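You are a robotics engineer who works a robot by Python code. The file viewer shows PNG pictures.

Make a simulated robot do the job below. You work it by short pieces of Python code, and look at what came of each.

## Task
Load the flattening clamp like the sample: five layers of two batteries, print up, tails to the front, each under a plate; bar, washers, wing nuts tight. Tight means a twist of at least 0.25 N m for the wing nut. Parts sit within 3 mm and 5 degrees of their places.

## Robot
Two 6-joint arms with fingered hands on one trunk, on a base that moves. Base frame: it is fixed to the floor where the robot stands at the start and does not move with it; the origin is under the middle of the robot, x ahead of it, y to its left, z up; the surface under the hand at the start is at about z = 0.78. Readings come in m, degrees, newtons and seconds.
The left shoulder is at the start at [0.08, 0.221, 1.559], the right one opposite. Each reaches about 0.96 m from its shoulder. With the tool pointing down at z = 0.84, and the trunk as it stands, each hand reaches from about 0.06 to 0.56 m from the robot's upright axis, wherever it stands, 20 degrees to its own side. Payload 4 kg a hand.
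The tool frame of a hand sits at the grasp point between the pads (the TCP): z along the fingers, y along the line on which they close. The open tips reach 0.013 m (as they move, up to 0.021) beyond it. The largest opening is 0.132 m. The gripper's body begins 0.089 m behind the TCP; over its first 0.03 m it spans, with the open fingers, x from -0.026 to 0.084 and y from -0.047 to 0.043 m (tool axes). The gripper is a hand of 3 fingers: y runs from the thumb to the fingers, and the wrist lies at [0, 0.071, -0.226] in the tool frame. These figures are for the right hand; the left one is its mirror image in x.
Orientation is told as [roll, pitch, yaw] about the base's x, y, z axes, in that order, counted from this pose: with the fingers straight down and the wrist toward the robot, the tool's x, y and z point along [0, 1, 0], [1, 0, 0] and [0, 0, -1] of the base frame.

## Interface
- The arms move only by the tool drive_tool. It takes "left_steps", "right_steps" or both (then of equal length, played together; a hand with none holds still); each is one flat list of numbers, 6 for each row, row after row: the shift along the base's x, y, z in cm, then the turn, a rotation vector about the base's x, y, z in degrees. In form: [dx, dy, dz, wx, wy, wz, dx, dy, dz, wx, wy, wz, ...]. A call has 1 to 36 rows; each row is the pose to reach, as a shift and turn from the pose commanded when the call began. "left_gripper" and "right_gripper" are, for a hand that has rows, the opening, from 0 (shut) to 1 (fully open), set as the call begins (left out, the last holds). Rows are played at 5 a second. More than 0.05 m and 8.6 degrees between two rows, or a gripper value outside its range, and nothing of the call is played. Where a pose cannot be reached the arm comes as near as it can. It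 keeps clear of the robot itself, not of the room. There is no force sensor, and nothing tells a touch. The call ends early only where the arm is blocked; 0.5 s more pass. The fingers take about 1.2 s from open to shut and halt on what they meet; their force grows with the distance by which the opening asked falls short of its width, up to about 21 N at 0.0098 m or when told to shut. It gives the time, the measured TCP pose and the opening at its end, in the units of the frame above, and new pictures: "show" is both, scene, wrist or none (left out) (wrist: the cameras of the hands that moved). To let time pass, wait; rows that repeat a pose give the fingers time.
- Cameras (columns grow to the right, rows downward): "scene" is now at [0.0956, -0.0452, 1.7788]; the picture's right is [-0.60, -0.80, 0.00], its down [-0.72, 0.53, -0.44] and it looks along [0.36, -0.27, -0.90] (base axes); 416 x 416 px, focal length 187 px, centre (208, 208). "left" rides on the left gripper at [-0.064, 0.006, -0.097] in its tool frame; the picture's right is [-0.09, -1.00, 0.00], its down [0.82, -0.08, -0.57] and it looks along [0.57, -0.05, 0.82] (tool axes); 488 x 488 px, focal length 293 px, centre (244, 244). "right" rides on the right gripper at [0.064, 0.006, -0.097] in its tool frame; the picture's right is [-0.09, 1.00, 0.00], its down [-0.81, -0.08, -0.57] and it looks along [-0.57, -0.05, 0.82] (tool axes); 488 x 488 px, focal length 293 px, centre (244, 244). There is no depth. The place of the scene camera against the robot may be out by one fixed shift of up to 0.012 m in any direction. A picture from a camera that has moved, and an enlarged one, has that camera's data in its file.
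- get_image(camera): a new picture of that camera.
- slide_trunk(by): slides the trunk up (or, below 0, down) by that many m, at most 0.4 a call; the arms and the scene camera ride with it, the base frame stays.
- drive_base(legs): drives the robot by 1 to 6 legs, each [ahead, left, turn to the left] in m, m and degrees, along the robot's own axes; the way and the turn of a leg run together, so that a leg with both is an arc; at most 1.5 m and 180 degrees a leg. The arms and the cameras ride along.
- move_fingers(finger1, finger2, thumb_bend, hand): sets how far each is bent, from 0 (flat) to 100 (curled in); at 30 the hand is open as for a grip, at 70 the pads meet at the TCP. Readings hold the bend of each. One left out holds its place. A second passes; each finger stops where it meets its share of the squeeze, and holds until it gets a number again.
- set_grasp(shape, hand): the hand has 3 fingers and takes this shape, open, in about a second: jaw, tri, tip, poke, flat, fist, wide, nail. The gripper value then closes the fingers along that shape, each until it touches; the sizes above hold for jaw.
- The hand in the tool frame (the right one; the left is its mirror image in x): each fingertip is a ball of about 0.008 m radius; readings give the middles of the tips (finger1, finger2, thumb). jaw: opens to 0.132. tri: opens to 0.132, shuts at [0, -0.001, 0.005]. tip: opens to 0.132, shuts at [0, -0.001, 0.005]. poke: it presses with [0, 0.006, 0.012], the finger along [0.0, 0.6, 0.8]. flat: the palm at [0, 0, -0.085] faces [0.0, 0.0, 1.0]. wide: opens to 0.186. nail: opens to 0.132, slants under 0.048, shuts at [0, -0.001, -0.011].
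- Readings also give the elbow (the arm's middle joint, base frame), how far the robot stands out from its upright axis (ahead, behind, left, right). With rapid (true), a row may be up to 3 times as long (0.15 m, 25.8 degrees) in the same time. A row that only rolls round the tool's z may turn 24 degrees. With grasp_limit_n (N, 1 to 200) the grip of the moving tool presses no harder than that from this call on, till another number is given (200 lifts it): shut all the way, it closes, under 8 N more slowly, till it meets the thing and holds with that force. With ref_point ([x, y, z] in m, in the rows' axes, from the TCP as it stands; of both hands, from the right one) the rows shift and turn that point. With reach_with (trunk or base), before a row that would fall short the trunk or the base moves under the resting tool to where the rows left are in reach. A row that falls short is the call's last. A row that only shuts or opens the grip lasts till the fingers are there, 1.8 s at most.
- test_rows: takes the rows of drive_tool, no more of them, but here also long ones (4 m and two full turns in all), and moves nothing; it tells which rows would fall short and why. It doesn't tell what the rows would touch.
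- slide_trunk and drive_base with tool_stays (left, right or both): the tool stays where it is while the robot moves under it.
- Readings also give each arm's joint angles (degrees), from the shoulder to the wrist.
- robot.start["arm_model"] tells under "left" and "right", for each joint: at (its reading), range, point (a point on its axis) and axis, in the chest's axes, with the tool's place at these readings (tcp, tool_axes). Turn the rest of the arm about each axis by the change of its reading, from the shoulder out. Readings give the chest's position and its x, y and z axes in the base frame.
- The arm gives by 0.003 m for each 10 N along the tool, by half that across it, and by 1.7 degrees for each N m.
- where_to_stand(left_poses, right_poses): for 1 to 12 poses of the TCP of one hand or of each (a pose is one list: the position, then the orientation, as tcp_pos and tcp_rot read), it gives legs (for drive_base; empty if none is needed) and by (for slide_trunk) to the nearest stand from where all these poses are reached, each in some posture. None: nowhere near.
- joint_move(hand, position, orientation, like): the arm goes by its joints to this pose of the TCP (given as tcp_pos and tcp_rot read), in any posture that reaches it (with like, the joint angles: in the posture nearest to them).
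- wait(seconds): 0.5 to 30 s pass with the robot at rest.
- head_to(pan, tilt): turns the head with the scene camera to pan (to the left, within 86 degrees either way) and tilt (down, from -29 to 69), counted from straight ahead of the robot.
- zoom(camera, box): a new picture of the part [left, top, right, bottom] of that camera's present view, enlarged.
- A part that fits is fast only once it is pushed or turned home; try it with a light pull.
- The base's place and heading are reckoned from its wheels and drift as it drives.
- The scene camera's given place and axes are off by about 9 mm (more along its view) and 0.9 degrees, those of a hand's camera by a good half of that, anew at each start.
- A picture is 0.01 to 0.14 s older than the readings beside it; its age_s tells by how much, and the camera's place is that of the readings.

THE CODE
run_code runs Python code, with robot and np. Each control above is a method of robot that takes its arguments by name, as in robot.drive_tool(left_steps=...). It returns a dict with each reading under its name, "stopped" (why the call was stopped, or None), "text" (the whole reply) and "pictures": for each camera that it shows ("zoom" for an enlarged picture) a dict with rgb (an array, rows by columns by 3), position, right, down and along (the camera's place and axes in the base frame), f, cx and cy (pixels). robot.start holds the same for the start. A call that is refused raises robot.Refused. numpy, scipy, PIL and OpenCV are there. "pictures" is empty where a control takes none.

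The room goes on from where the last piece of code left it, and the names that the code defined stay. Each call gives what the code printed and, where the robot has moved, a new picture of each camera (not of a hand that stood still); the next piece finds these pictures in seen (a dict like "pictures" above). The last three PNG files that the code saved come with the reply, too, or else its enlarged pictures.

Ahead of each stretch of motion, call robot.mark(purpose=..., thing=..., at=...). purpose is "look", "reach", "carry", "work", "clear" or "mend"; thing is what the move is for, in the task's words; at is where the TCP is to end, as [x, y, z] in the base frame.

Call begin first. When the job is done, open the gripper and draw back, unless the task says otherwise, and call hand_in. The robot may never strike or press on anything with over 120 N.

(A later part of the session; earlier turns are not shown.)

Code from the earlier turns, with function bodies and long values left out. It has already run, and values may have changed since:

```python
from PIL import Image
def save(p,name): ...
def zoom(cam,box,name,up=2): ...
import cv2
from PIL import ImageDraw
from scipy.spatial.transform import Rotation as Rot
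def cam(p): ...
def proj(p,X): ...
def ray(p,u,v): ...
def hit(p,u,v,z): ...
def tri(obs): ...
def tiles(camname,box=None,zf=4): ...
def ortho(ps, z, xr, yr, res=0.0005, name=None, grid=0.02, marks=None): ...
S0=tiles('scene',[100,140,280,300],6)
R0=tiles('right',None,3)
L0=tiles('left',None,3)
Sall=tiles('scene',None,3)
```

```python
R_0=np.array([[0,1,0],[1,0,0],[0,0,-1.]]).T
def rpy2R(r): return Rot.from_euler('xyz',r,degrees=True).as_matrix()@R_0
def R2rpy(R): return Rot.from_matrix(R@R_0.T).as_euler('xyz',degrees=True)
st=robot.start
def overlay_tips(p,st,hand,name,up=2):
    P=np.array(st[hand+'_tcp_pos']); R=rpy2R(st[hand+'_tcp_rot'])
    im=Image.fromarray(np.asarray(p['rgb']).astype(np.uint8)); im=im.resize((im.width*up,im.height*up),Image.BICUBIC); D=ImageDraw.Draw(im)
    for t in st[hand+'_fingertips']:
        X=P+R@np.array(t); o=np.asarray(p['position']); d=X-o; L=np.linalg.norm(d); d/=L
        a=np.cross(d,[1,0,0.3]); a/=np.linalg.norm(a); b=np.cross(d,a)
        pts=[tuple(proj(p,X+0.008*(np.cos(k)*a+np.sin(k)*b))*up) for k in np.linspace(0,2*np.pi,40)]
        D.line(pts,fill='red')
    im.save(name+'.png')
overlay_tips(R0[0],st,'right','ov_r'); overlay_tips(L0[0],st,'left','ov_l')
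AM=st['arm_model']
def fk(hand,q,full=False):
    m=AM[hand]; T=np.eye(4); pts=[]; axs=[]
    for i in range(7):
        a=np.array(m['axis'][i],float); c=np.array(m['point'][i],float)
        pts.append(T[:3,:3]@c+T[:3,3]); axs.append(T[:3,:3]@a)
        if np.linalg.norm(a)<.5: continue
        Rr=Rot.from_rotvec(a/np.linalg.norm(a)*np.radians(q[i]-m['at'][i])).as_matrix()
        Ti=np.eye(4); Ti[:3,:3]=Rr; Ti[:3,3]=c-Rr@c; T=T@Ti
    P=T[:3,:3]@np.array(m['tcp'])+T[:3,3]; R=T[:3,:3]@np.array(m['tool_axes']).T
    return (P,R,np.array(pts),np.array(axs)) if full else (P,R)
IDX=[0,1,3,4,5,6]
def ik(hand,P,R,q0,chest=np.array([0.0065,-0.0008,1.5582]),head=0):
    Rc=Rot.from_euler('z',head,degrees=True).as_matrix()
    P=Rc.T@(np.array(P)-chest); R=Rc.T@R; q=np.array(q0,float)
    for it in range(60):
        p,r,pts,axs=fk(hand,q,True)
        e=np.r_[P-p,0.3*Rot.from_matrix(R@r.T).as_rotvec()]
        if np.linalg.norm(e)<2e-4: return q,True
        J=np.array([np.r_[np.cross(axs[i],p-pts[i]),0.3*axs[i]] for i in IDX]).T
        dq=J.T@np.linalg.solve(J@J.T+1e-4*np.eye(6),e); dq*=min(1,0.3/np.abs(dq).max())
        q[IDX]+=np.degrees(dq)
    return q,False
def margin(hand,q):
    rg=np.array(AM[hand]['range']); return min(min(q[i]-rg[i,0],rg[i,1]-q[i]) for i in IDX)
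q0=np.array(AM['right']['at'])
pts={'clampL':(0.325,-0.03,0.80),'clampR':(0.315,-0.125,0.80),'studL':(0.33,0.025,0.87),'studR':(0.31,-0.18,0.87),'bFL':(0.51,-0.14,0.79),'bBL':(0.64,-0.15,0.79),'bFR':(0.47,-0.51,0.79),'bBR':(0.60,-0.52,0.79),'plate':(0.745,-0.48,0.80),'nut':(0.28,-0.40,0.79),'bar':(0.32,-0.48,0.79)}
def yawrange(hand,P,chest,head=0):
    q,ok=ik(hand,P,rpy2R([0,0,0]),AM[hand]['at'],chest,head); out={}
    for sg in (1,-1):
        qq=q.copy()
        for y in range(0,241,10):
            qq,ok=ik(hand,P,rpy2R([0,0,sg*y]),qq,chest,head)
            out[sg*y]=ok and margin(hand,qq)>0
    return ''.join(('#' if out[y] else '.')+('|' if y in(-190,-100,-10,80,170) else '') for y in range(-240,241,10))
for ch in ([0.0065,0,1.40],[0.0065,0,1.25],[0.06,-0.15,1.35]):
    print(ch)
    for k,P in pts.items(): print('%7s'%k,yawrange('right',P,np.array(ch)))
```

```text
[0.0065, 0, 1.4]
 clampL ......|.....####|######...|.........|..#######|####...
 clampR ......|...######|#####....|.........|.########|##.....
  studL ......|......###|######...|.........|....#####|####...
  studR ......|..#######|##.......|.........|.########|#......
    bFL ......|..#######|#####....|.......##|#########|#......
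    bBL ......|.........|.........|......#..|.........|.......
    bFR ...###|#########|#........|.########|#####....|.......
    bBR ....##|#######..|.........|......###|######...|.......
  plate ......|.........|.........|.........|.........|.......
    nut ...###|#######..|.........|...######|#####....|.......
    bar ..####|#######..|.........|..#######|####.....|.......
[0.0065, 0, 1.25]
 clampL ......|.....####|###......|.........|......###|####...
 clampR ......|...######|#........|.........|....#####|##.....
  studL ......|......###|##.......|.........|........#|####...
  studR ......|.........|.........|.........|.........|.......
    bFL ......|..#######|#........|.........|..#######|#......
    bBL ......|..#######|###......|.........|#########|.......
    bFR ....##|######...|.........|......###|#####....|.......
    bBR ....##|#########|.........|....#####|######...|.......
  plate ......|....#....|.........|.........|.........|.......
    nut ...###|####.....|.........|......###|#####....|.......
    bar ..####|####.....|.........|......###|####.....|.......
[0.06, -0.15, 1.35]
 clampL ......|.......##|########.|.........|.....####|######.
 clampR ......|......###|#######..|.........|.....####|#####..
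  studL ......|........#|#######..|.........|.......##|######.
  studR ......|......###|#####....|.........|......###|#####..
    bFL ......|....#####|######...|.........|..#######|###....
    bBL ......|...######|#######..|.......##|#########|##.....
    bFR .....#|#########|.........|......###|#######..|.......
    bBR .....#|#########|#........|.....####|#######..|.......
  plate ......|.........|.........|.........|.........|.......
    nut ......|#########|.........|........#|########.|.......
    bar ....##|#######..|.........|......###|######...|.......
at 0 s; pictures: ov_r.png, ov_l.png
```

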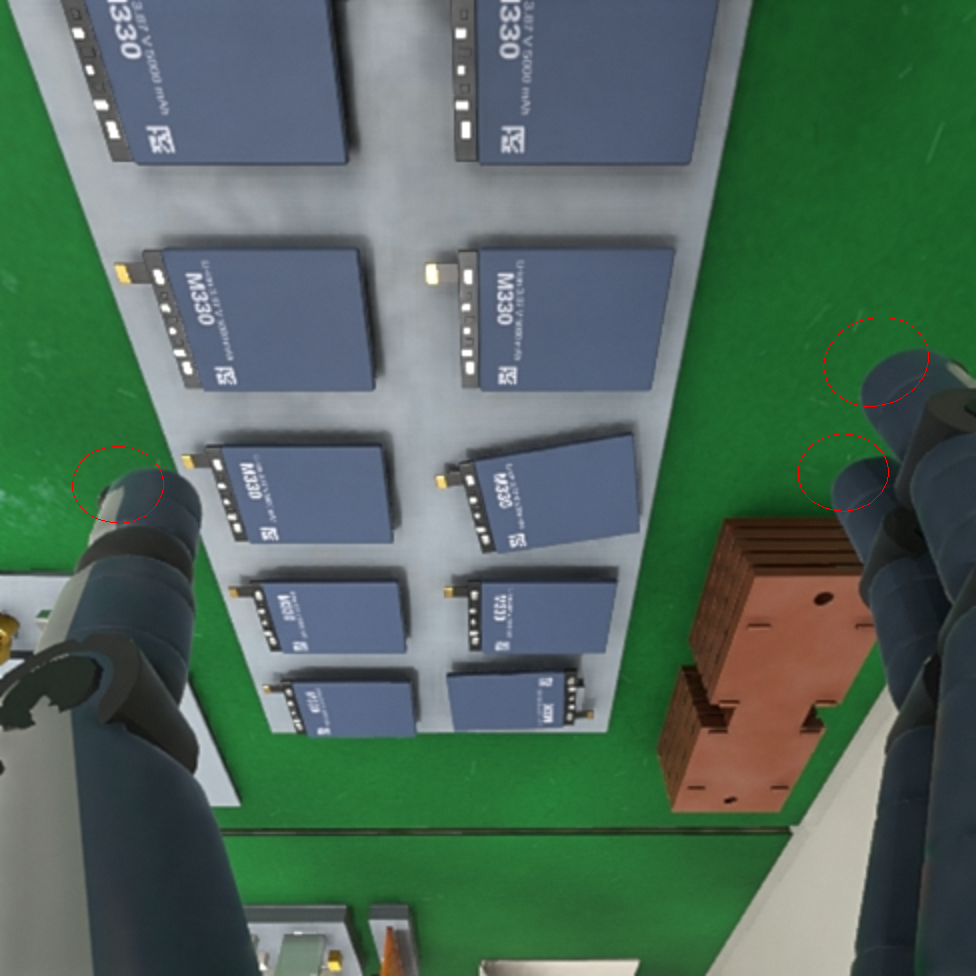

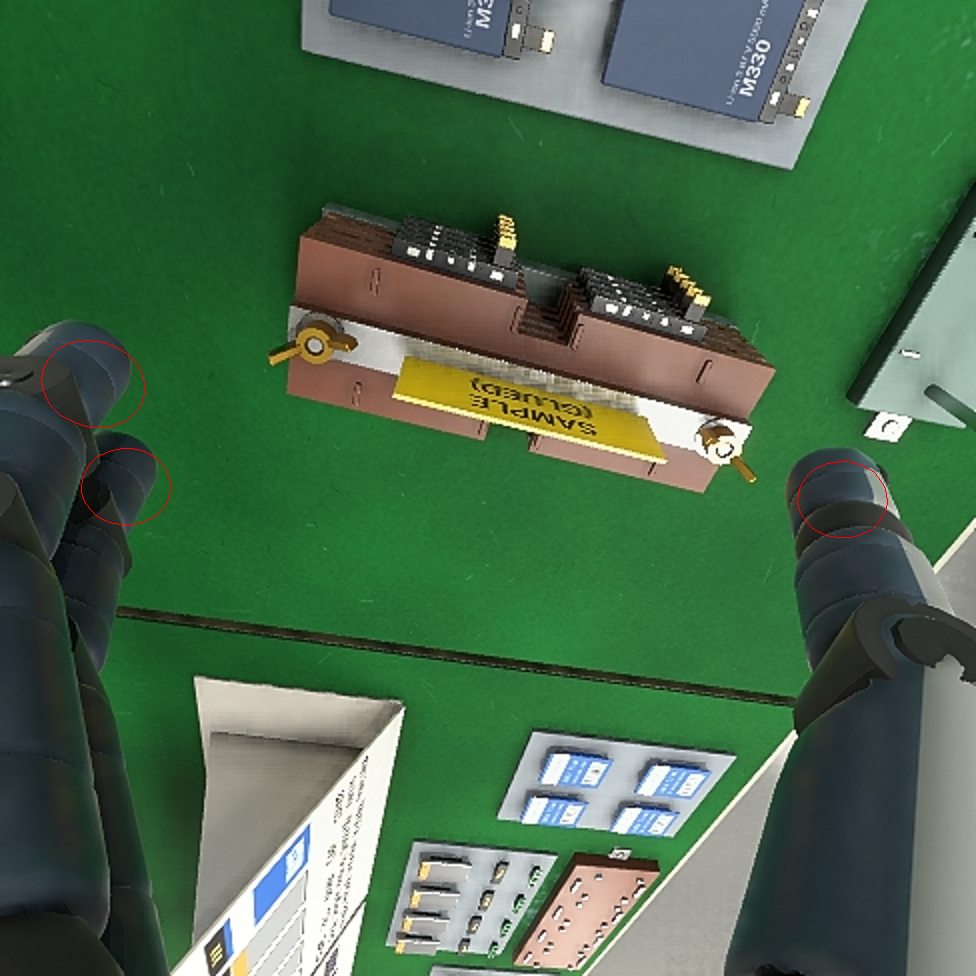

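```python
import time,datetime
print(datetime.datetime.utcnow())
zoom('scene',[90,235,300,345+100],'s_legs')
ortho(Sall,0.0,(0.0,0.6),(-1.1,0.7),0.0015,'o_floor',0.1);
# better IK: choose seed by analytic guess
def ik2(hand,P,R,chest,head,sign=1):
    m=AM[hand]; Rc=Rot.from_euler('z',head,degrees=True).as_matrix()
    sh=np.array(m['point'][1]); W=Rc.T@(np.array(P)+R@np.array([0,0.0705,-0.226])-chest)-sh
    az=np.degrees(np.arctan2(W[1],W[0]))
    yaw=R2rpy(Rc.T@R)[2]; rel=(yaw-az+180)%360-180
    s1=-1 if hand=='right' else 1
    best=None
    for s5 in (1,-1):
      for s7 in (1,-1):
        q,ok=ik(hand,P,R,[s1*az,20,0,60,s5*40*np.sin(np.radians(rel)),-70,s7*rel],chest,head)
        if ok and q[5]<0 and q[3]>0:
            q[4]=(q[4]+180)%360-180; q[6]=(q[6]+180)%360-180
            return q,True,rel
    return q,False,rel
pts={'clampL':(0.325,-0.03,0.80),'clampLh':(0.325,-0.03,0.90),'clampR':(0.315,-0.125,0.80),'bFL':(0.51,-0.14,0.79),'bBL':(0.64,-0.15,0.79),'bFR':(0.47,-0.51,0.79),'bB4':(0.61,-0.43,0.79),'plate':(0.745,-0.48,0.785),'plateh':(0.745,-0.48,0.88),'bar':(0.32,-0.48,0.79)}
for (bx,by,hd,cz) in [(0,-0.36,0,1.36),(0,-0.40,0,1.36),(-0.01,-0.42,15,1.40),(-0.02,-0.45,25,1.42)]:
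    print((bx,by,hd,cz))
    for k,P in pts.items():
        q,ok,rel=ik2('right',P,rpy2R([0,0,174.7]),np.array([bx,by,cz]),hd)
        print('  %8s'%k,ok,round(rel),np.round(q).astype(int),round(margin('right',q)))
```

```text
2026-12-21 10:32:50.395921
Traceback (most recent call last):
  File "code8", line 3, in <module>
    zoom('scene',[90,235,300,345+100],'s_legs')
    ~~~~^^^^^^^^^^^^^^^^^^^^^^^^^^^^^^^^^^^^^^^
  File "code2", line 3, in zoom
    r=robot.zoom(camera=cam,box=[float(b) for b in box]); p=r['pictures']['zoom']; Z[name]=p
Refused: 445.0 is not a number from 0 to 416
at 0 s; pictures: none, as the robot has not moved
```

```python
zoom('scene',[150,215,270,335],'s_legs')
ortho(Sall,0.0,(0.0,0.6),(-1.1,0.7),0.0015,'o_floor',0.1);
def ik2(hand,P,R,chest,head,sign=1):
    m=AM[hand]; Rc=Rot.from_euler('z',head,degrees=True).as_matrix()
    sh=np.array(m['point'][1]); W=Rc.T@(np.array(P)+R@np.array([0,0.0705,-0.226])-chest)-sh
    az=np.degrees(np.arctan2(W[1],W[0]))
    yaw=R2rpy(Rc.T@R)[2]; rel=(yaw-az+180)%360-180
    s1=-1 if hand=='right' else 1
    for s5 in (1,-1):
      for s7 in (1,-1):
        q,ok=ik(hand,P,R,[s1*az,20,0,60,s5*40*np.sin(np.radians(rel)),-70,s7*rel],chest,head)
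        if ok and q[5]<0 and q[3]>0:
            q[4]=(q[4]+180)%360-180; q[6]=(q[6]+180)%360-180
            return q,True,rel
    return q,False,rel
pts={'clampL':(0.325,-0.03,0.80),'clampLh':(0.325,-0.03,0.90),'clampR':(0.315,-0.125,0.80),'bFL':(0.51,-0.14,0.79),'bBL':(0.64,-0.15,0.79),'bFR':(0.47,-0.51,0.79),'bB4':(0.61,-0.43,0.79),'plate':(0.745,-0.48,0.785),'plateh':(0.745,-0.48,0.88),'bar':(0.32,-0.48,0.79)}
for (bx,by,hd,cz) in [(0,-0.36,0,1.36),(0,-0.40,0,1.36),(-0.01,-0.42,15,1.40),(-0.02,-0.45,25,1.42)]:
    print((bx,by,hd,cz))
    for k,P in pts.items():
        q,ok,rel=ik2('right',P,rpy2R([0,0,174.7]),np.array([bx,by,cz]),hd)
        print('  %8s'%k,ok,round(rel),np.round(q).astype(int),round(margin('right',q)))
```

```text
(0, -0.36, 0, 1.36)
    clampL True 103 [-72  34   0  54 -39 -81 -99] 34
   clampLh True 103 [ -72   35    0   70  -39  -94 -109] 21
    clampR True 105 [ -70   17    0   81  -38  -87 -107] 28
       bFL True 124 [ -51   33    0   55  -35  -67 -116] 48
       bBL False 133 [ -41   49    0   26  -35  -51 -118] 24
       bFR True 162 [ -13   -7    0  109  -13  -64 -160] 12
       bB4 True 156 [ -19   17    0   80  -17  -60 -152] 20
     plate True 165 [ -10   42    0   38  -15  -42 -157] 15
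    plateh True 165 [ -10   39    0   59  -11  -60 -162] 10
       bar True 144 [ -31  -28    0  125  -25  -65 -139] 22
(0, -0.4, 0, 1.36)
    clampL True 102 [-73  45   0  35 -41 -75 -92] 33
   clampLh True 102 [ -73   42    0   57  -39  -90 -105] 25
    clampR True 103 [ -71   24    0   72  -39  -86 -104] 29
       bFL True 122 [ -53   41    0   41  -37  -64 -110] 39
       bBL False 131 [ -44   50    0   26  -34  -52 -117] 24
       bFR True 155 [ -20   -6    0  107  -17  -65 -153] 19
       bB4 True 152 [ -23   19    0   76  -20  -61 -147] 25
     plate True 161 [ -14   45    0   32  -19  -40 -151] 21
    plateh True 161 [ -14   41    0   56  -14  -59 -158] 14
       bar True 135 [ -40  -24    0  122  -29  -71 -132] 25
(-0.01, -0.42, 15, 1.4)
    clampL True 98 [-62  44   0  31 -42 -73 -85] 29
   clampLh True 98 [ -62   38    0   58  -39  -90 -100] 25
    clampR True 99 [-61  21   0  69 -39 -84 -97] 31
       bFL True 119 [ -41   35    0   44  -39  -64 -105] 42
       bBL False 129 [ -31   47    0   26  -37  -50 -111] 24
       bFR True 153 [  -6  -12    0  107  -20  -59 -149] 23
       bB4 True 150 [  -9   12    0   79  -22  -58 -144] 28
     plate True 161 [   1   35    0   44  -19  -42 -151] 21
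    plateh True 161 [   1   31    0   65  -14  -59 -158] 14
       bar True 128 [ -32  -29    0  119  -34  -67 -120] 28
(-0.02, -0.45, 25, 1.42)
    clampL False 96 [-54  51   0  12 -44 -66 -76] 10
   clampLh True 96 [-54  38   0  54 -40 -88 -96] 27
    clampR True 97 [-53  21   0  65 -40 -83 -93] 32
       bFL True 116 [ -33   35    0   41  -40  -62 -101] 39
       bBL False 127 [ -23   45    0   26  -38  -50 -108] 24
       bFR True 151 [   1  -15    0  106  -22  -57 -144] 28
       bB4 True 149 [  -1   10    0   79  -24  -56 -141] 31
     plate True 160 [  10   31    0   47  -20  -41 -149] 23
    plateh True 160 [  10   28    0   68  -15  -59 -156] 16
       bar True 122 [ -28  -31    0  116  -36  -67 -113] 31
at 0 s; pictures: s_legs.png, o_floor.png
```

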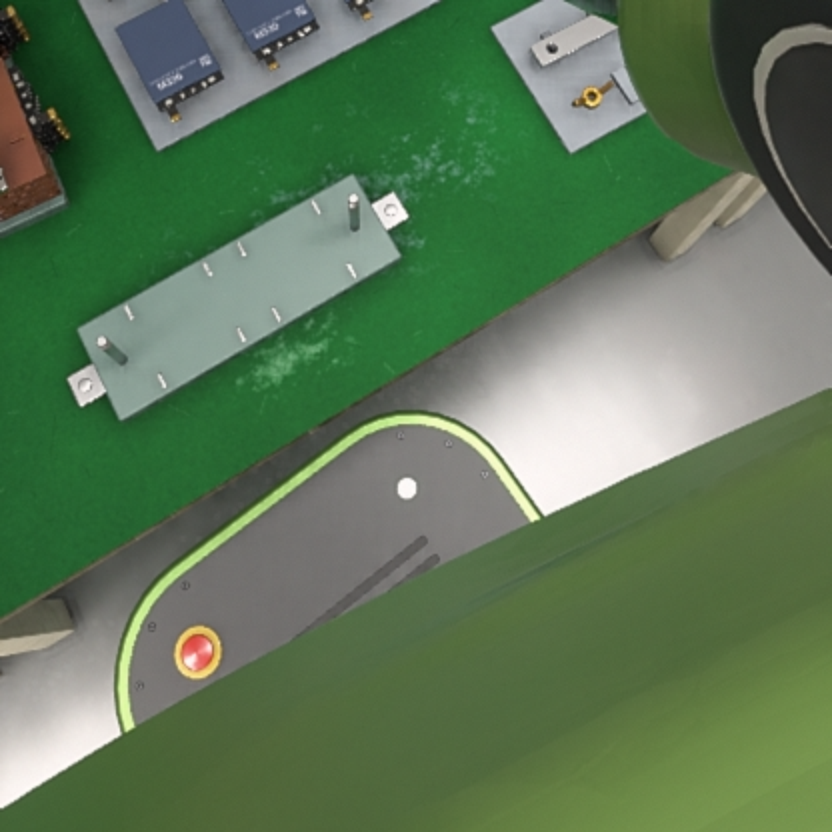

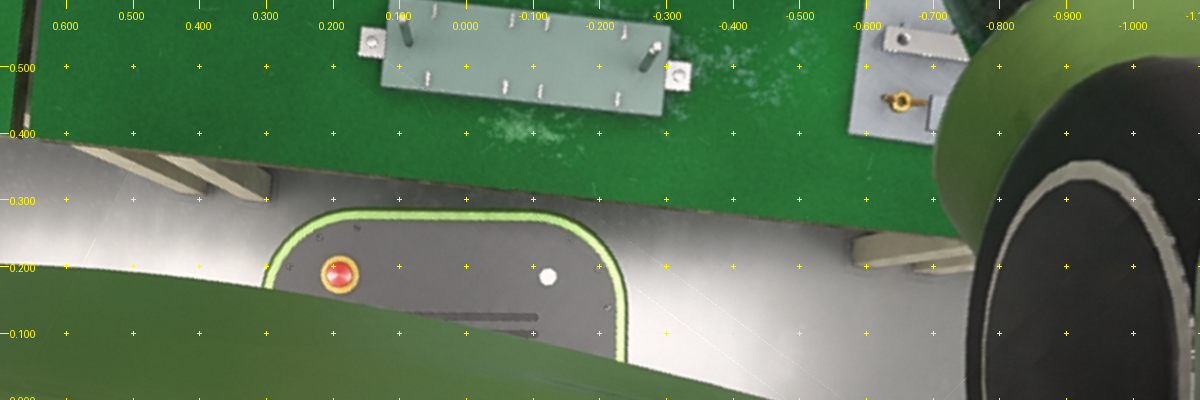

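```python
L0=tiles('left',[120,0,488,260],6)
R0=tiles('right',None,4)
poses=[list(P)+[0,0,174.7] for k,P in pts.items()]
r=robot.where_to_stand(right_poses=poses); print(r['text'])
r=robot.where_to_stand(right_poses=[list(P)+[0,0,-5.3] for k,P in pts.items()]); print(r['text'])
for (bx,by,hd,cz) in [(0,-0.345,10,1.37),(0,-0.355,20,1.40)]:
    print((bx,by,hd,cz))
    for k,P in pts.items():
        q,ok,rel=ik2('right',P,rpy2R([0,0,174.7]),np.array([bx,by,cz]),hd)
        p,r_,jp,ax=fk('right',q,True)
        print('  %8s'%k,ok,round(rel),np.round(q).astype(int),round(margin('right',q)),'elbow',np.round(jp[3],2),'wrist',np.round(jp[5],2))
```

```text
legs: [[0.15, -0.075, 0.0]]
by: -0.2
legs: None
by: None
(0, -0.345, 10, 1.37)
    clampL True 100 [-65  26   0  66 -39 -85 -99] 30 elbow [ 0.16 -0.04 -0.32] wrist [ 0.31  0.27 -0.34]
   clampLh True 100 [ -65   27    0   80  -39  -98 -109] 17 elbow [ 0.16 -0.03 -0.31] wrist [ 0.31  0.27 -0.24]
    clampR True 102 [ -63   11    0   88  -39  -90 -105] 25 elbow [ 0.12 -0.13 -0.36] wrist [ 0.28  0.18 -0.34]
       bFL True 123 [ -42   24    0   68  -35  -71 -117] 44 elbow [ 0.21 -0.1  -0.33] wrist [ 0.47  0.13 -0.35]
       bBL True 133 [ -32   43    0   35  -35  -54 -118] 33 elbow [ 0.32 -0.07 -0.25] wrist [ 0.6   0.1  -0.35]
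       bFR True 166 [   1  -14    0  113  -10  -61 -164] 8 elbow [ 0.02 -0.22 -0.37] wrist [ 0.37 -0.23 -0.35]
       bB4 True 158 [  -6   10    0   88  -16  -61 -155] 17 elbow [ 0.18 -0.21 -0.36] wrist [ 0.52 -0.17 -0.35]
     plate True 167 [   2   32    0   54  -11  -47 -162] 10 elbow [ 0.3  -0.23 -0.3 ] wrist [ 0.64 -0.24 -0.36]
    plateh True 167 [   2   31    0   71   -9  -63 -166] 6 elbow [ 0.3  -0.23 -0.3 ] wrist [ 0.64 -0.24 -0.26]
       bar True 146 [ -19  -36    0  127  -25  -59 -140] 20 elbow [-0.1  -0.28 -0.33] wrist [ 0.22 -0.17 -0.35]
(0, -0.355, 20, 1.4)
    clampL True 97 [-58  23   0  65 -40 -85 -94] 30 elbow [ 0.17 -0.06 -0.33] wrist [ 0.35  0.22 -0.37]
   clampLh True 97 [ -58   23    0   82  -40  -98 -105] 17 elbow [ 0.17 -0.06 -0.33] wrist [ 0.35  0.22 -0.27]
    clampR True 98 [-57   7   0  88 -39 -89 -99] 26 elbow [ 0.12 -0.15 -0.37] wrist [ 0.31  0.14 -0.37]
       bFL True 121 [ -34   19    0   70  -36  -70 -114] 45 elbow [ 0.21 -0.13 -0.34] wrist [ 0.49  0.06 -0.38]
       bBL True 132 [ -23   36    0   43  -35  -55 -117] 41 elbow [ 0.3  -0.12 -0.28] wrist [ 0.61  0.   -0.38]
       bFR True 167 [  13  -19    0  112  -10  -54 -165] 7 elbow [-0.01 -0.2  -0.37] wrist [ 0.32 -0.28 -0.38]
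       bB4 True 159 [   4    4    0   90  -16  -57 -154] 18 elbow [ 0.14 -0.22 -0.37] wrist [ 0.48 -0.25 -0.38]
     plate True 168 [  13   25    0   59  -11  -46 -163] 9 elbow [ 0.26 -0.26 -0.32] wrist [ 0.59 -0.34 -0.39]
    plateh True 168 [  13   24    0   77   -9  -62 -167] 5 elbow [ 0.26 -0.26 -0.32] wrist [ 0.59 -0.34 -0.29]
       bar True 144 [ -11  -41    0  124  -28  -53 -133] 23 elbow [-0.14 -0.26 -0.31] wrist [ 0.19 -0.2  -0.38]
at 0 s; pictures: scene, 120_zoom.png, 121_zoom.png, 122_zoom.png
```

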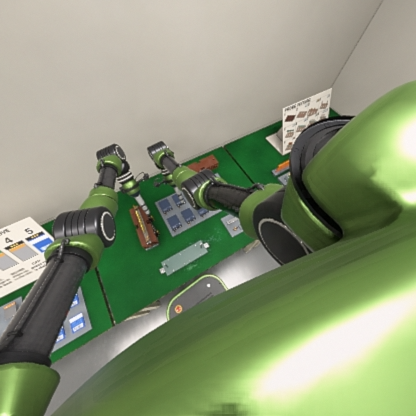

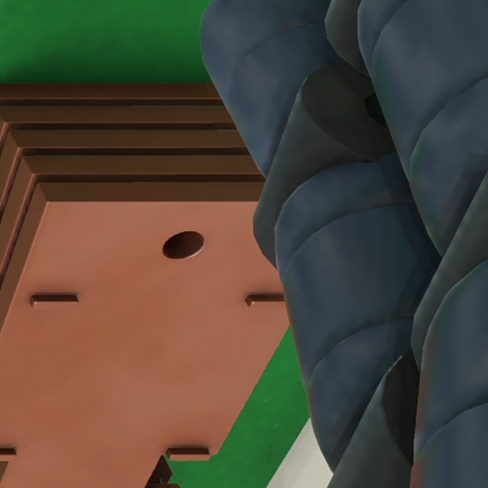

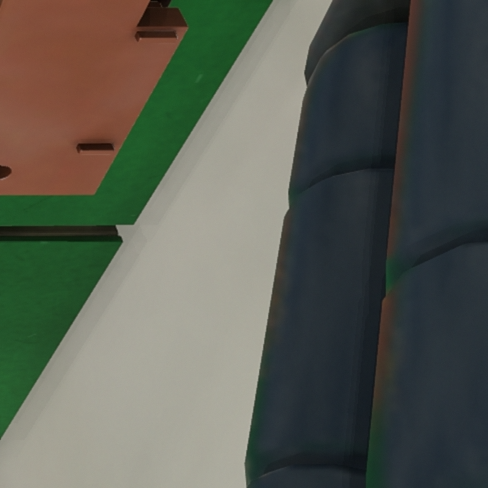

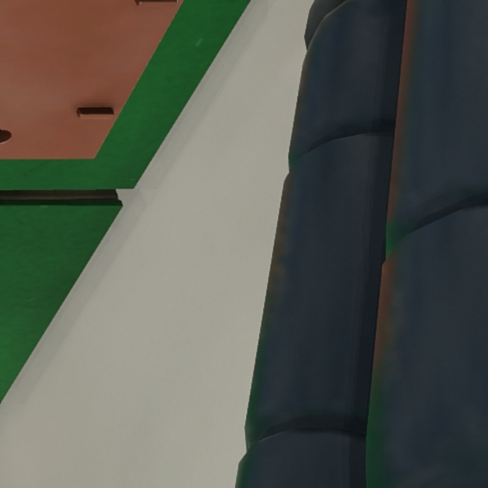

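```python
CAMN={}
for h,t in (('left',L0[0]),('right',R0[0])):
    P=np.array(st[h+'_tcp_pos']); R=rpy2R(st[h+'_tcp_rot'])
    M=np.array([t['right'],t['down'],t['along']]).T
    U,_,Vt=np.linalg.svd(R.T@M)
    CAMN[h]=(R.T@(np.array(t['position'])-P),U@Vt); print(h,np.round(CAMN[h][0],4),np.round(CAMN[h][1].T,4))
def segd(a,b,c,d):
    s=np.linspace(0,1,15)[:,None]; A=a+(b-a)*s; B=c+(d-c)*s
    return np.linalg.norm(A[:,None]-B[None],axis=-1).min()
chest=np.array([0.0,-0.355,1.37]); hd=12
qr,ok,rel=ik2('right',(0.33,0.025,0.88),rpy2R([0,0,174.7]),chest,hd); jr=fk('right',qr,True)[2]
for C in ([0.355,0.28,0.97],[0.355,0.33,0.97],[0.30,0.30,0.97]):
  C=np.array(C); a=np.array([0.32,-0.08,0.82])-C; a/=np.linalg.norm(a)
  for psi in range(-90,91,30):
    up=np.array([0,0,1.])-a*a[2]; up/=np.linalg.norm(up)
    dn=Rot.from_rotvec(a*np.radians(psi)).apply(up); rt=np.cross(dn,a)
    R=np.array([rt,dn,a]).T@CAMN['left'][1].T; P=C-R@CAMN['left'][0]
    q,ok,rel=ik2('left',P,R,chest,hd); jl=fk('left',q,True)[2]
    print(C,psi,ok,np.round(P,3),np.round(R2rpy(R)),np.round(q).astype(int),round(margin('left',q)),round(min(segd(jl[3],jl[5],jr[3],jr[5]),segd(jl[1],jl[3],jr[3],jr[5])),3))
```

```text
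left [-0.0652  0.006  -0.0958] [[-0.093  -0.9957 -0.0012]
 [ 0.8151 -0.0754 -0.5743]
 [ 0.5718 -0.0543  0.8186]]
right [ 0.0619  0.0076 -0.0962] [[-0.0929  0.9957 -0.001 ]
 [-0.8152 -0.0766 -0.574 ]
 [-0.5716 -0.0525  0.8188]]
[0.355 0.28  0.97 ] -90 True [0.343 0.173 0.926] [ -23.  -70. -108.] [  31   44    0   42   -4 -118 -172] -3 0.054
[0.355 0.28  0.97 ] -60 True [0.343 0.174 0.925] [  22.  -51. -160.] [  34   33    0   69   12 -117  174] -2 0.066
[0.355 0.28  0.97 ] -30 True [0.344 0.174 0.925] [  32.  -25. -178.] [  40   25    0   84   32 -113  160] 2 0.095
[0.355 0.28  0.97 ] 0 True [0.344 0.174 0.924] [ 32.   3. 170.] [  47   20    0   89   55 -110  143] 5 0.13
[0.355 0.28  0.97 ] 30 True [0.345 0.174 0.924] [ 27.  30. 157.] [  53   19    0   83   78 -112  121] 3 0.162
[0.355 0.28  0.97 ] 60 True [0.346 0.174 0.925] [  8.  54. 132.] [  56   22    0   67   95 -122   97] -7 0.169
[0.355 0.28  0.97 ] 90 True [0.346 0.173 0.925] [-44.  64.  75.] [  55   34    0   37   98 -141   65] -26 0.155
[0.355 0.33  0.97 ] -90 False [0.344 0.221 0.93 ] [ -21.  -73. -109.] [ 35  66   0  -3  -3 -97 186] -14 0.182
[0.355 0.33  0.97 ] -60 True [0.344 0.222 0.93 ] [  26.  -52. -163.] [  38   41    0   54   12 -114  170] 1 0.078
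[0.355 0.33  0.97 ] -30 True [0.345 0.222 0.929] [  34.  -25. -179.] [  43   33    0   72   33 -112  156] 3 0.105
[0.355 0.33  0.97 ] 0 True [0.346 0.222 0.929] [ 35.   3. 171.] [  50   28    0   77   56 -110  140] 5 0.139
[0.355 0.33  0.97 ] 30 True [0.346 0.222 0.929] [ 30.  31. 159.] [  56   27    0   71   78 -113  118] 2 0.163
[0.355 0.33  0.97 ] 60 True [0.347 0.222 0.929] [ 11.  56. 135.] [  58   32    0   52   93 -124   93] -9 0.167
[0.355 0.33  0.97 ] 90 False [0.347 0.221 0.93 ] [-45.  66.  74.] [  57   45    0   17   90 -144   54] -29 0.174
[0.3  0.3  0.97] -90 True [0.304 0.192 0.928] [ -22.  -71. -100.] [  38   40    0   48   -2 -121 -170] -6 0.08
[0.3  0.3  0.97] -60 True [0.304 0.192 0.927] [  23.  -52. -153.] [  41   30    0   73   13 -119  176] -4 0.097
[0.3  0.3  0.97] -30 True [0.305 0.193 0.926] [  33.  -25. -170.] [  46   23    0   88   33 -114  163] 1 0.125
[0.3  0.3  0.97] 0 True [0.305 0.193 0.926] [ 33.   3. 179.] [  53   18    0   93   56 -109  145] 6 0.158
[0.3  0.3  0.97] 30 True [0.306 0.193 0.926] [ 28.  30. 166.] [  60   16    0   88   78 -111  124] 4 0.182
[0.3  0.3  0.97] 60 True [0.307 0.193 0.927] [  9.  55. 142.] [  63   19    0   73   97 -121  100] -6 0.187
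[0.3  0.3  0.97] 90 True [0.307 0.192 0.927] [-45.  65.  83.] [  62   28    0   47  104 -138   72] -23 0.183
at 0 s; pictures: none, as the robot has not moved
```

```python
from scipy.interpolate import PchipInterpolator
np.set_printoptions(suppress=True,linewidth=160)
CMD={h:[np.array(st[h+'_tcp_pos']),np.array([0.,0,0])] for h in('left','right')}   # position, rpy (yaw unwrapped)
LAST=st; LOG=[]
def make_path(start,wps,v=0.04,w=7.5,n=None,slow_end=0.0,slow_start=0.0,vs=0.008):
    # start,wps: 6-vectors [x,y,z,roll,pitch,yaw]; smooth path, eased timing
    W=np.array([start]+[np.array(x,float) for x in wps])
    d=np.maximum(np.linalg.norm(np.diff(W[:,:3],axis=0),axis=1)/v,np.linalg.norm(np.diff(W[:,3:],axis=0),axis=1)/w)+1e-6
    t=np.r_[0,np.cumsum(d**0.7)]
    f=PchipInterpolator(t,W,axis=0); u=np.linspace(0,t[-1],600); X=f(u)
    dl=np.linalg.norm(np.diff(X[:,:3],axis=0),axis=1); da=np.linalg.norm(np.diff(X[:,3:],axis=0),axis=1)
    L=np.r_[0,np.cumsum(dl)]; m=(L[1:]+L[:-1])/2
    vv=np.full(len(dl),v)
    if slow_end>0: vv=np.minimum(vv,vs+np.maximum(0,(L[-1]-m)-slow_end)*0.6)
    if slow_start>0: vv=np.minimum(vv,vs+np.maximum(0,m-slow_start)*0.6)
    c=np.r_[0,np.cumsum(np.maximum(dl/vv,da/w)+1e-9)]; T=c[-1]
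    N=n or max(2,int(np.ceil(T+1.5)))
    a=min(1.5,N/2); k=np.arange(1,N+1,dtype=float)
    s=np.where(k<a,k**2/(2*a),np.where(k>N-a,(N-a)-(N-k)**2/(2*a),k-a/2))/(N-a)
    return f(np.interp(s*T,c,u))
def rows_of(hand,X):
    P0,r0=CMD[hand]; Rs=rpy2R(r0); out=[]; prev=np.zeros(3)
    for x in X:
        rv=Rot.from_matrix(rpy2R(x[3:])@Rs.T).as_rotvec(); n=np.linalg.norm(rv)
        if n>1e-6:
            alt=rv*(1-2*np.pi/n)
            if np.linalg.norm(alt-prev)<np.linalg.norm(rv-prev): rv=alt
        prev=rv; out+=list((x[:3]-P0)*100)+list(np.degrees(rv))
    return [round(float(a),4) for a in out]
def cur(hand): return np.r_[CMD[hand][0],CMD[hand][1]]
def brief(r,hands=('right',)):
    for h in hands:
        P=np.array(r[h+'_tcp_pos']); dR=np.degrees(Rot.from_matrix(rpy2R(r[h+'_tcp_rot'])@rpy2R(CMD[h][1]).T).as_rotvec())
        print(h,'t',r['t'],'pos',P,'rot',r[h+'_tcp_rot'],'err mm',np.round((P-CMD[h][0])*1000,1),'deg',np.round(dR,2),'w',r[h+'_grip_width'],'q',r[h+'_joint angles'],'chest z',r['chest position'][2],'stopped',r['stopped'])
def play(right=None,left=None,test=False,quiet=False,**kw):
    global LAST
    args={}
    if right is not None: args['right_steps']=rows_of('right',right)
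    if left is not None: args['left_steps']=rows_of('left',left)
    if test:
        r=robot.test_rows(**args); print(r['text']); return r
    r=robot.drive_tool(**args,**kw); LAST=r; hs=[]
    for h,X in (('right',right),('left',left)):
        if X is not None: CMD[h]=[np.array(X[-1][:3]),np.array(X[-1][3:])]; hs.append(h)
    LOG.append((cur('right'),r))
    if not quiet or r['stopped']: brief(r,hs)
    if r['stopped']: print(r['text'])
    return r
def go(wps,hand='right',v=0.04,w=7.5,slow_end=0,slow_start=0,vs=0.008,n=None,**kw):
    X=make_path(cur(hand),wps,v,w,n,slow_end,slow_start,vs)
    return play(**{hand:X},**kw)
Xl=make_path(cur('left'),[[0.52,0.12,1.05,0,0,40],[0.50,0.16,1.05,0,0,90]],n=15)
Xr=make_path(cur('right'),[[0.50,-0.22,0.95,0,0,90]],n=15)
play(Xr,Xl,test=True);
```

```text
left hand would fall short: row 1, 2, 3, 4, 5, 6, 7, 8, 9, 10, 11, 12, 13, 14, 15 (row 1: joint 5 at its end (1 is at the shoulder); short by 0.008 m and 1.0 degrees; another posture of the arm reaches the last pose; with reach_with the robot looks for a place from which the rows are in reach)
right hand would fall short: row 2, 3, 4, 5, 6, 7, 8, 9, 10, 11, 12, 13, 14, 15 (row 2: joint 5 at its end (1 is at the shoulder); short by 0.009 m and 6.0 degrees; another posture of the arm reaches the last pose; with reach_with the robot looks for a place from which the rows are in reach)
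left fingertips at the last pose, as now bent (base frame): [[0.509, 0.235, 1.046], [0.485, 0.235, 1.046], [0.497, 0.086, 1.047]]
right fingertips at the last pose, as now bent (base frame): [[0.487, -0.146, 0.946], [0.511, -0.146, 0.946], [0.499, -0.295, 0.947]]
at 0 s; pictures: scene
```

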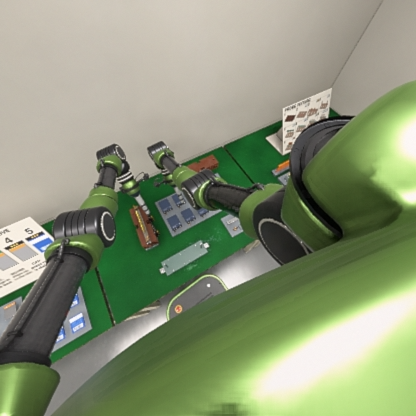

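```python
def chk(hand,X,chest=None,hd=None,show=True):
    chest=np.array(LAST['chest position']) if chest is None else np.array(chest)
    hd=LAST['robot x, y, heading'][2] if hd is None else hd
    out=[]
    for x in X:
        q,ok,rel=ik2(hand,x[:3],rpy2R(x[3:]),chest,hd); out.append((round(margin(hand,q)) if ok else -99))
    if show: print(hand,out,'last q',np.round(q).astype(int))
    return out
Xl=make_path(cur('left'),[[0.57,0.04,1.04,0,-12,25],[0.50,0.16,1.05,0,-18,90]],n=16)
Xr=make_path(cur('right'),[[0.57,-0.22,0.95,0,-10,30],[0.50,-0.22,0.95,0,-12,90]],n=16)
chk('left',Xl); chk('right',Xr)
play(Xr,Xl,test=True);
```

```text
left [-1, -6, -7, -7, -7, -6, -5, -4, -2, -1, 1, 2, 4, 6, 7, 8] last q [  -9    8    0  104   23 -107  106]
right [-1, -2, -3, -2, -2, -1, 1, 2, 4, 6, 8, 10, 13, 15, 18, 19] last q [ -3   6   0  90 -28 -96 -90]
left hand would fall short: row 1, 2, 3, 4, 5, 6, 7, 8, 9, 10, 11, 12, 13, 14, 15, 16 (row 1: joint 5 at its end (1 is at the shoulder); short by 0.005 m and 1.0 degrees; another posture of the arm reaches the last pose; with reach_with the robot looks for a place from which the rows are in reach)
right hand would fall short: row 2, 3, 4, 5, 6, 7, 8, 9, 10, 11, 12 (row 2: joint 5 at its end (1 is at the shoulder); short by 0.008 m and 6.0 degrees; another posture of the arm reaches the last pose; with reach_with the robot looks for a place from which the rows are in reach)
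left fingertips at the last pose, as now bent (base frame): [[0.509, 0.233, 1.069], [0.485, 0.233, 1.069], [0.497, 0.091, 1.024]]
right fingertips at the last pose, as now bent (base frame): [[0.487, -0.146, 0.962], [0.511, -0.146, 0.962], [0.499, -0.292, 0.932]]
at 0 s; pictures: scene
```

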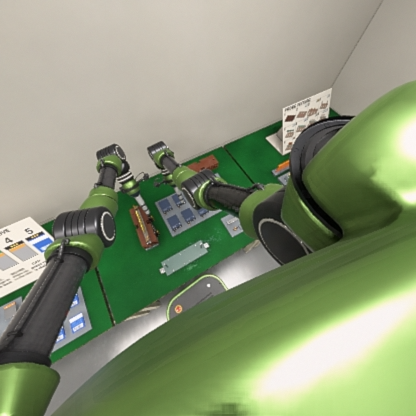

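```python
Xl=make_path(cur('left'),[[0.60,-0.02,1.025,0,-16,12],[0.50,0.16,1.02,0,-22,90]],n=18)
Xr=make_path(cur('right'),[[0.595,-0.22,0.945,0,-14,10],[0.50,-0.22,0.95,0,-14,90]],n=18)
chk('left',Xl); chk('right',Xr)
play(Xr,Xl,test=True);
```

```text
left [0, -2, -1, 0, 1, 1, 2, 3, 4, 5, 6, 7, 8, 9, 10, 11, 12, 12] last q [ -11    8    0   99   18 -103  106]
right [-1, -1, 1, 2, 2, 2, 2, 3, 4, 5, 7, 8, 10, 12, 14, 16, 18, 19] last q [ -2   5   0  90 -26 -96 -91]
left hand would fall short: row 2, 3, 4, 5, 6, 7, 8, 9, 10, 11, 12, 13, 14, 15, 16, 17 (row 2: joint 5 at its end (1 is at the shoulder); short by 0.007 m and 6.0 degrees; another posture of the arm reaches the last pose; with reach_with the robot looks for a place from which the rows are in reach)
right hand would fall short: row 2 (row 2: joint 5 at its end (1 is at the shoulder); short by 0.003 m and 5.0 degrees; another posture of the arm reaches the last pose; with reach_with the robot looks for a place from which the rows are in reach)
left fingertips at the last pose, as now bent (base frame): [[0.509, 0.232, 1.044], [0.485, 0.232, 1.044], [0.497, 0.093, 0.989]]
right fingertips at the last pose, as now bent (base frame): [[0.487, -0.147, 0.964], [0.511, -0.147, 0.964], [0.499, -0.291, 0.929]]
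at 0 s; pictures: scene
```

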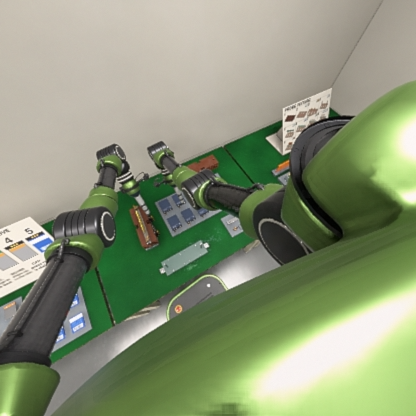

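```python
def chest_of(r):
    return np.array(r['chest position']),np.array(r['chest axes']).T
def jpath(hand,target,n,bulge=None):
    c,A=chest_of(LAST); hd=LAST['robot x, y, heading'][2]
    qa=np.array(LAST[hand+'_joint angles'],float)
    qb,ok,rel=ik2(hand,target[:3],rpy2R(target[3:]),c,hd); assert ok
    def w(q):
        p,r=fk(hand,q); return np.r_[c+A@p,R2rpy(A@r)]
    k=np.arange(1,n+1,dtype=float); a=1.5
    S=np.where(k<a,k**2/(2*a),np.where(k>n-a,(n-a)-(n-k)**2/(2*a),k-a/2))/(n-a)
    X=np.array([w(qa+(qb-qa)*s+(0 if bulge is None else np.array(bulge)*np.sin(np.pi*s**0.7))) for s in np.r_[0,S]])
    X[:,5]=np.degrees(np.unwrap(np.radians(X[:,5]))); X[:,5]+=360*np.round((cur(hand)[5]-X[0,5])/360)
    s=np.r_[0,S][:,None]; X=X+(cur(hand)-X[0])*(1-s)+(np.array(target)-X[-1])*s
    return X[1:]
Xl=jpath('left',[0.50,0.16,1.02,0,-22,90],18,[0,0,0,0,0,6,0])
Xr=jpath('right',[0.50,-0.22,0.95,0,-14,90],18,[0,0,0,0,0,6,0])
print(np.round(Xl[::2],3)); print(np.round(Xr[::2],3))
play(Xr,Xl,test=True);
```

```text
[[  0.609  -0.047   1.021   0.214  -1.809   1.936]
 [  0.629  -0.025   1.007   1.709  -8.435  12.232]
 [  0.636   0.003   0.998   2.388 -13.452  22.997]
 [  0.634   0.032   0.994   2.406 -17.12   33.901]
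 [  0.621   0.061   0.993   2.042 -19.673  44.893]
 [  0.601   0.09    0.995   1.51  -21.307  55.904]
 [  0.574   0.116   1.      0.948 -22.185  66.884]
 [  0.541   0.139   1.008   0.437 -22.422  77.805]
 [  0.506   0.157   1.018   0.053 -22.107  88.2  ]]
[[  0.605  -0.22    0.94    0.609  -2.017   1.589]
 [  0.619  -0.214   0.93    2.793  -9.495  11.174]
 [  0.622  -0.208   0.926   3.228 -15.049  21.961]
 [  0.617  -0.203   0.925   2.402 -18.657  33.387]
 [  0.603  -0.2     0.926   0.982 -20.412  45.115]
 [  0.584  -0.2     0.929  -0.39  -20.526  56.75 ]
 [  0.56   -0.203   0.934  -1.217 -19.321  67.984]
 [  0.533  -0.209   0.94   -1.196 -17.158  78.661]
 [  0.505  -0.218   0.948  -0.258 -14.501  88.362]]
every row is in reach
left fingertips at the last pose, as now bent (base frame): [[0.509, 0.232, 1.044], [0.485, 0.232, 1.044], [0.497, 0.093, 0.989]]
right fingertips at the last pose, as now bent (base frame): [[0.487, -0.147, 0.964], [0.511, -0.147, 0.964], [0.499, -0.291, 0.929]]
at 0 s; pictures: scene
```

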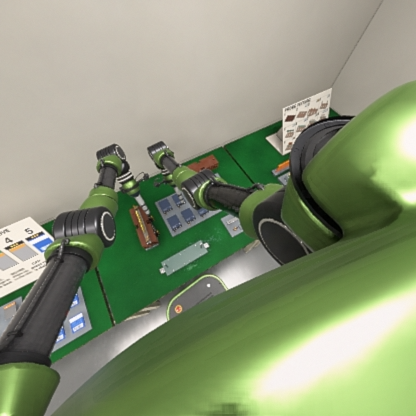

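```python
Xl=jpath('left',[0.54,0.13,1.00,0,-6,115],21,[0,0,0,0,0,8,0])
Xr=jpath('right',[0.50,-0.20,0.95,0,-10,95],21,[0,0,0,0,0,6,0])
r=play(Xr,Xl,test=True)
if 'every row' in r['text']:
    robot.mark(purpose='reach',thing='first battery (turning the hand on the way; left hand moves aside)',at=[0.50,-0.20,0.95])
    r=play(Xr,Xl); st1=r
    R1=tiles('right',None,4); L1=tiles('left',None,4)
    for h,t in (('left',L1[0]),('right',R1[0])):
        P=np.array(r[h+'_tcp_pos']); R=rpy2R(r[h+'_tcp_rot']); M=np.array([t['right'],t['down'],t['along']]).T
        print(h,np.round(R.T@(np.array(t['position'])-P),4),np.round(np.degrees(Rot.from_matrix((R.T@M)@CAMN[h][1].T).as_rotvec()),2))
    print(r['text'])
    S1=tiles('scene',[100,140,280,300],6)
    ortho(S1,0.78,(0.2,0.85),(-0.65,0.15),0.0008,'o_s',0.05);
```

```text
every row is in reach
left fingertips at the last pose, as now bent (base frame): [[0.517, 0.204, 1.004], [0.495, 0.194, 1.004], [0.569, 0.064, 0.989]]
right fingertips at the last pose, as now bent (base frame): [[0.481, -0.127, 0.959], [0.505, -0.125, 0.959], [0.506, -0.272, 0.934]]
right t 5.5 pos [ 0.4998 -0.1983  0.9513] rot [-0.1, -10.3, 95.0] err mm [-0.2  1.7  1.3] deg [ 0.31 -0.07 -0.02] w 0.1323 q [-7.0, 5.4, 0.0, 90.6, -30.0, -96.2, -91.2] chest z 1.558 stopped None
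left t 5.5 pos [0.5366 0.1295 1.0006] rot [0.1, -5.9, 114.7] err mm [-3.4 -0.5  0.6] deg [-0.13  0.05 -0.29] w 0.132 q [-6.2, 8.9, 0.0, 94.1, 28.9, -84.5, 122.8] chest z 1.558 stopped None
left [-0.0647  0.0056 -0.097 ] [-0.08  0.04  0.03]
right [ 0.0629  0.0061 -0.0969] [ 0.21  0.01 -0.  ]
t: 5.5
left_tcp_pos: [0.5366, 0.1295, 1.0006]
left_tcp_rot: [0.1, -5.9, 114.7]
left_grip_width: 0.132
left_shape: jaw
left_bend: [30.0, 30.0, 30.0]
left_fingertips: [[-0.0116, 0.0744, 0.0049], [0.0119, 0.0746, 0.0051], [0.0002, -0.0746, 0.0034]]
left_joint angles: [-6.2, 8.9, 0.0, 94.1, 28.9, -84.5, 122.8]
left_elbow: [0.1773, 0.2106, 1.1961]
right_tcp_pos: [0.4998, -0.1983, 0.9513]
right_tcp_rot: [-0.1, -10.3, 95.0]
right_grip_width: 0.1323
right_shape: jaw
right_bend: [30.0, 30.0, 30.0]
right_fingertips: [[0.0126, 0.0743, 0.0051], [-0.0118, 0.0745, 0.0051], [-0.0001, -0.075, 0.0041]]
right_joint angles: [-7.0, 5.4, 0.0, 90.6, -30.0, -96.2, -91.2]
right_elbow: [0.1538, -0.2133, 1.189]
left joints allow a turn about the tool's z of: [50.0, -40.0]
right joints allow a turn about the tool's z of: [30.0, -70.0]
trunk travel left (down, up): [-0.811, 0.029]
robot x, y, heading: [-0.0014, 0.0, 0.1]
stands out: [0.625, 0.29, 0.3, 0.301]
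chest position: [0.0046, -0.0008, 1.558]
chest axes: [[1.0, 0.0, -0.0023], [0.0, 1.0, 0.0001], [0.0023, -0.0001, 1.0]]
head pan, tilt: [-36.6, 63.5]
at 6 s; pictures: scene, right, left, o_s.png
```

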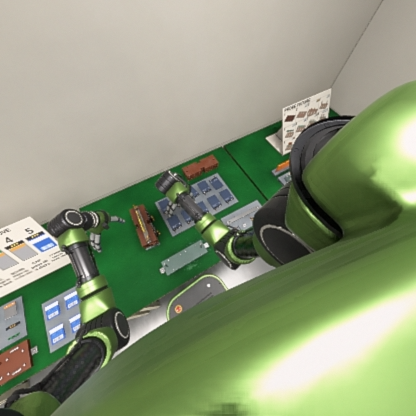

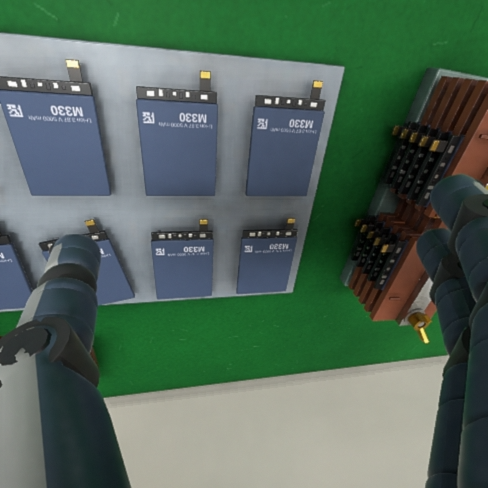

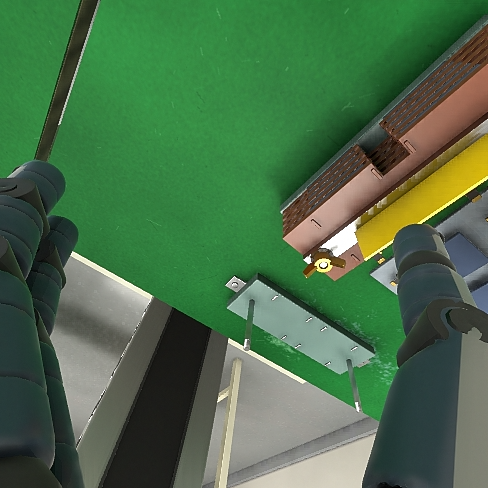

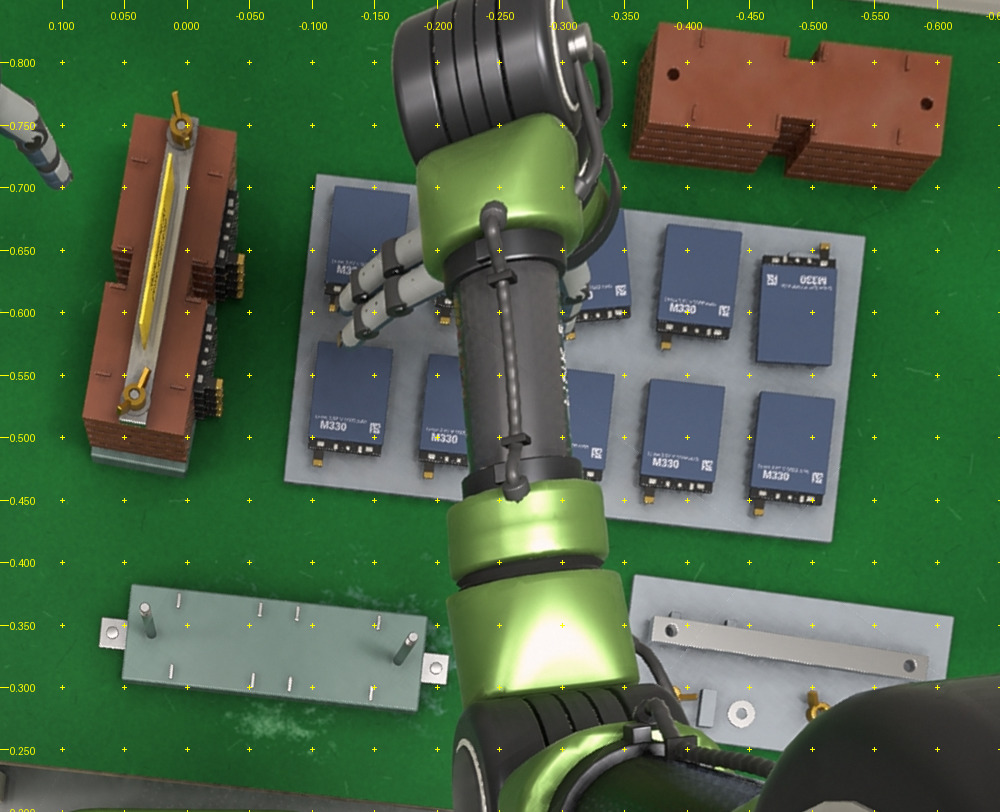

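```python
zoom('scene',[215,190,275,250],'s_parts')
zoom('left',[270,130,410,290],'l_back')
zoom('left',[220,260,380,420],'l_clamp')
L1=tiles('left',[215,0,488,420],6)
```

```text
at 6 s; pictures: s_parts.png, l_back.png, l_clamp.png
```

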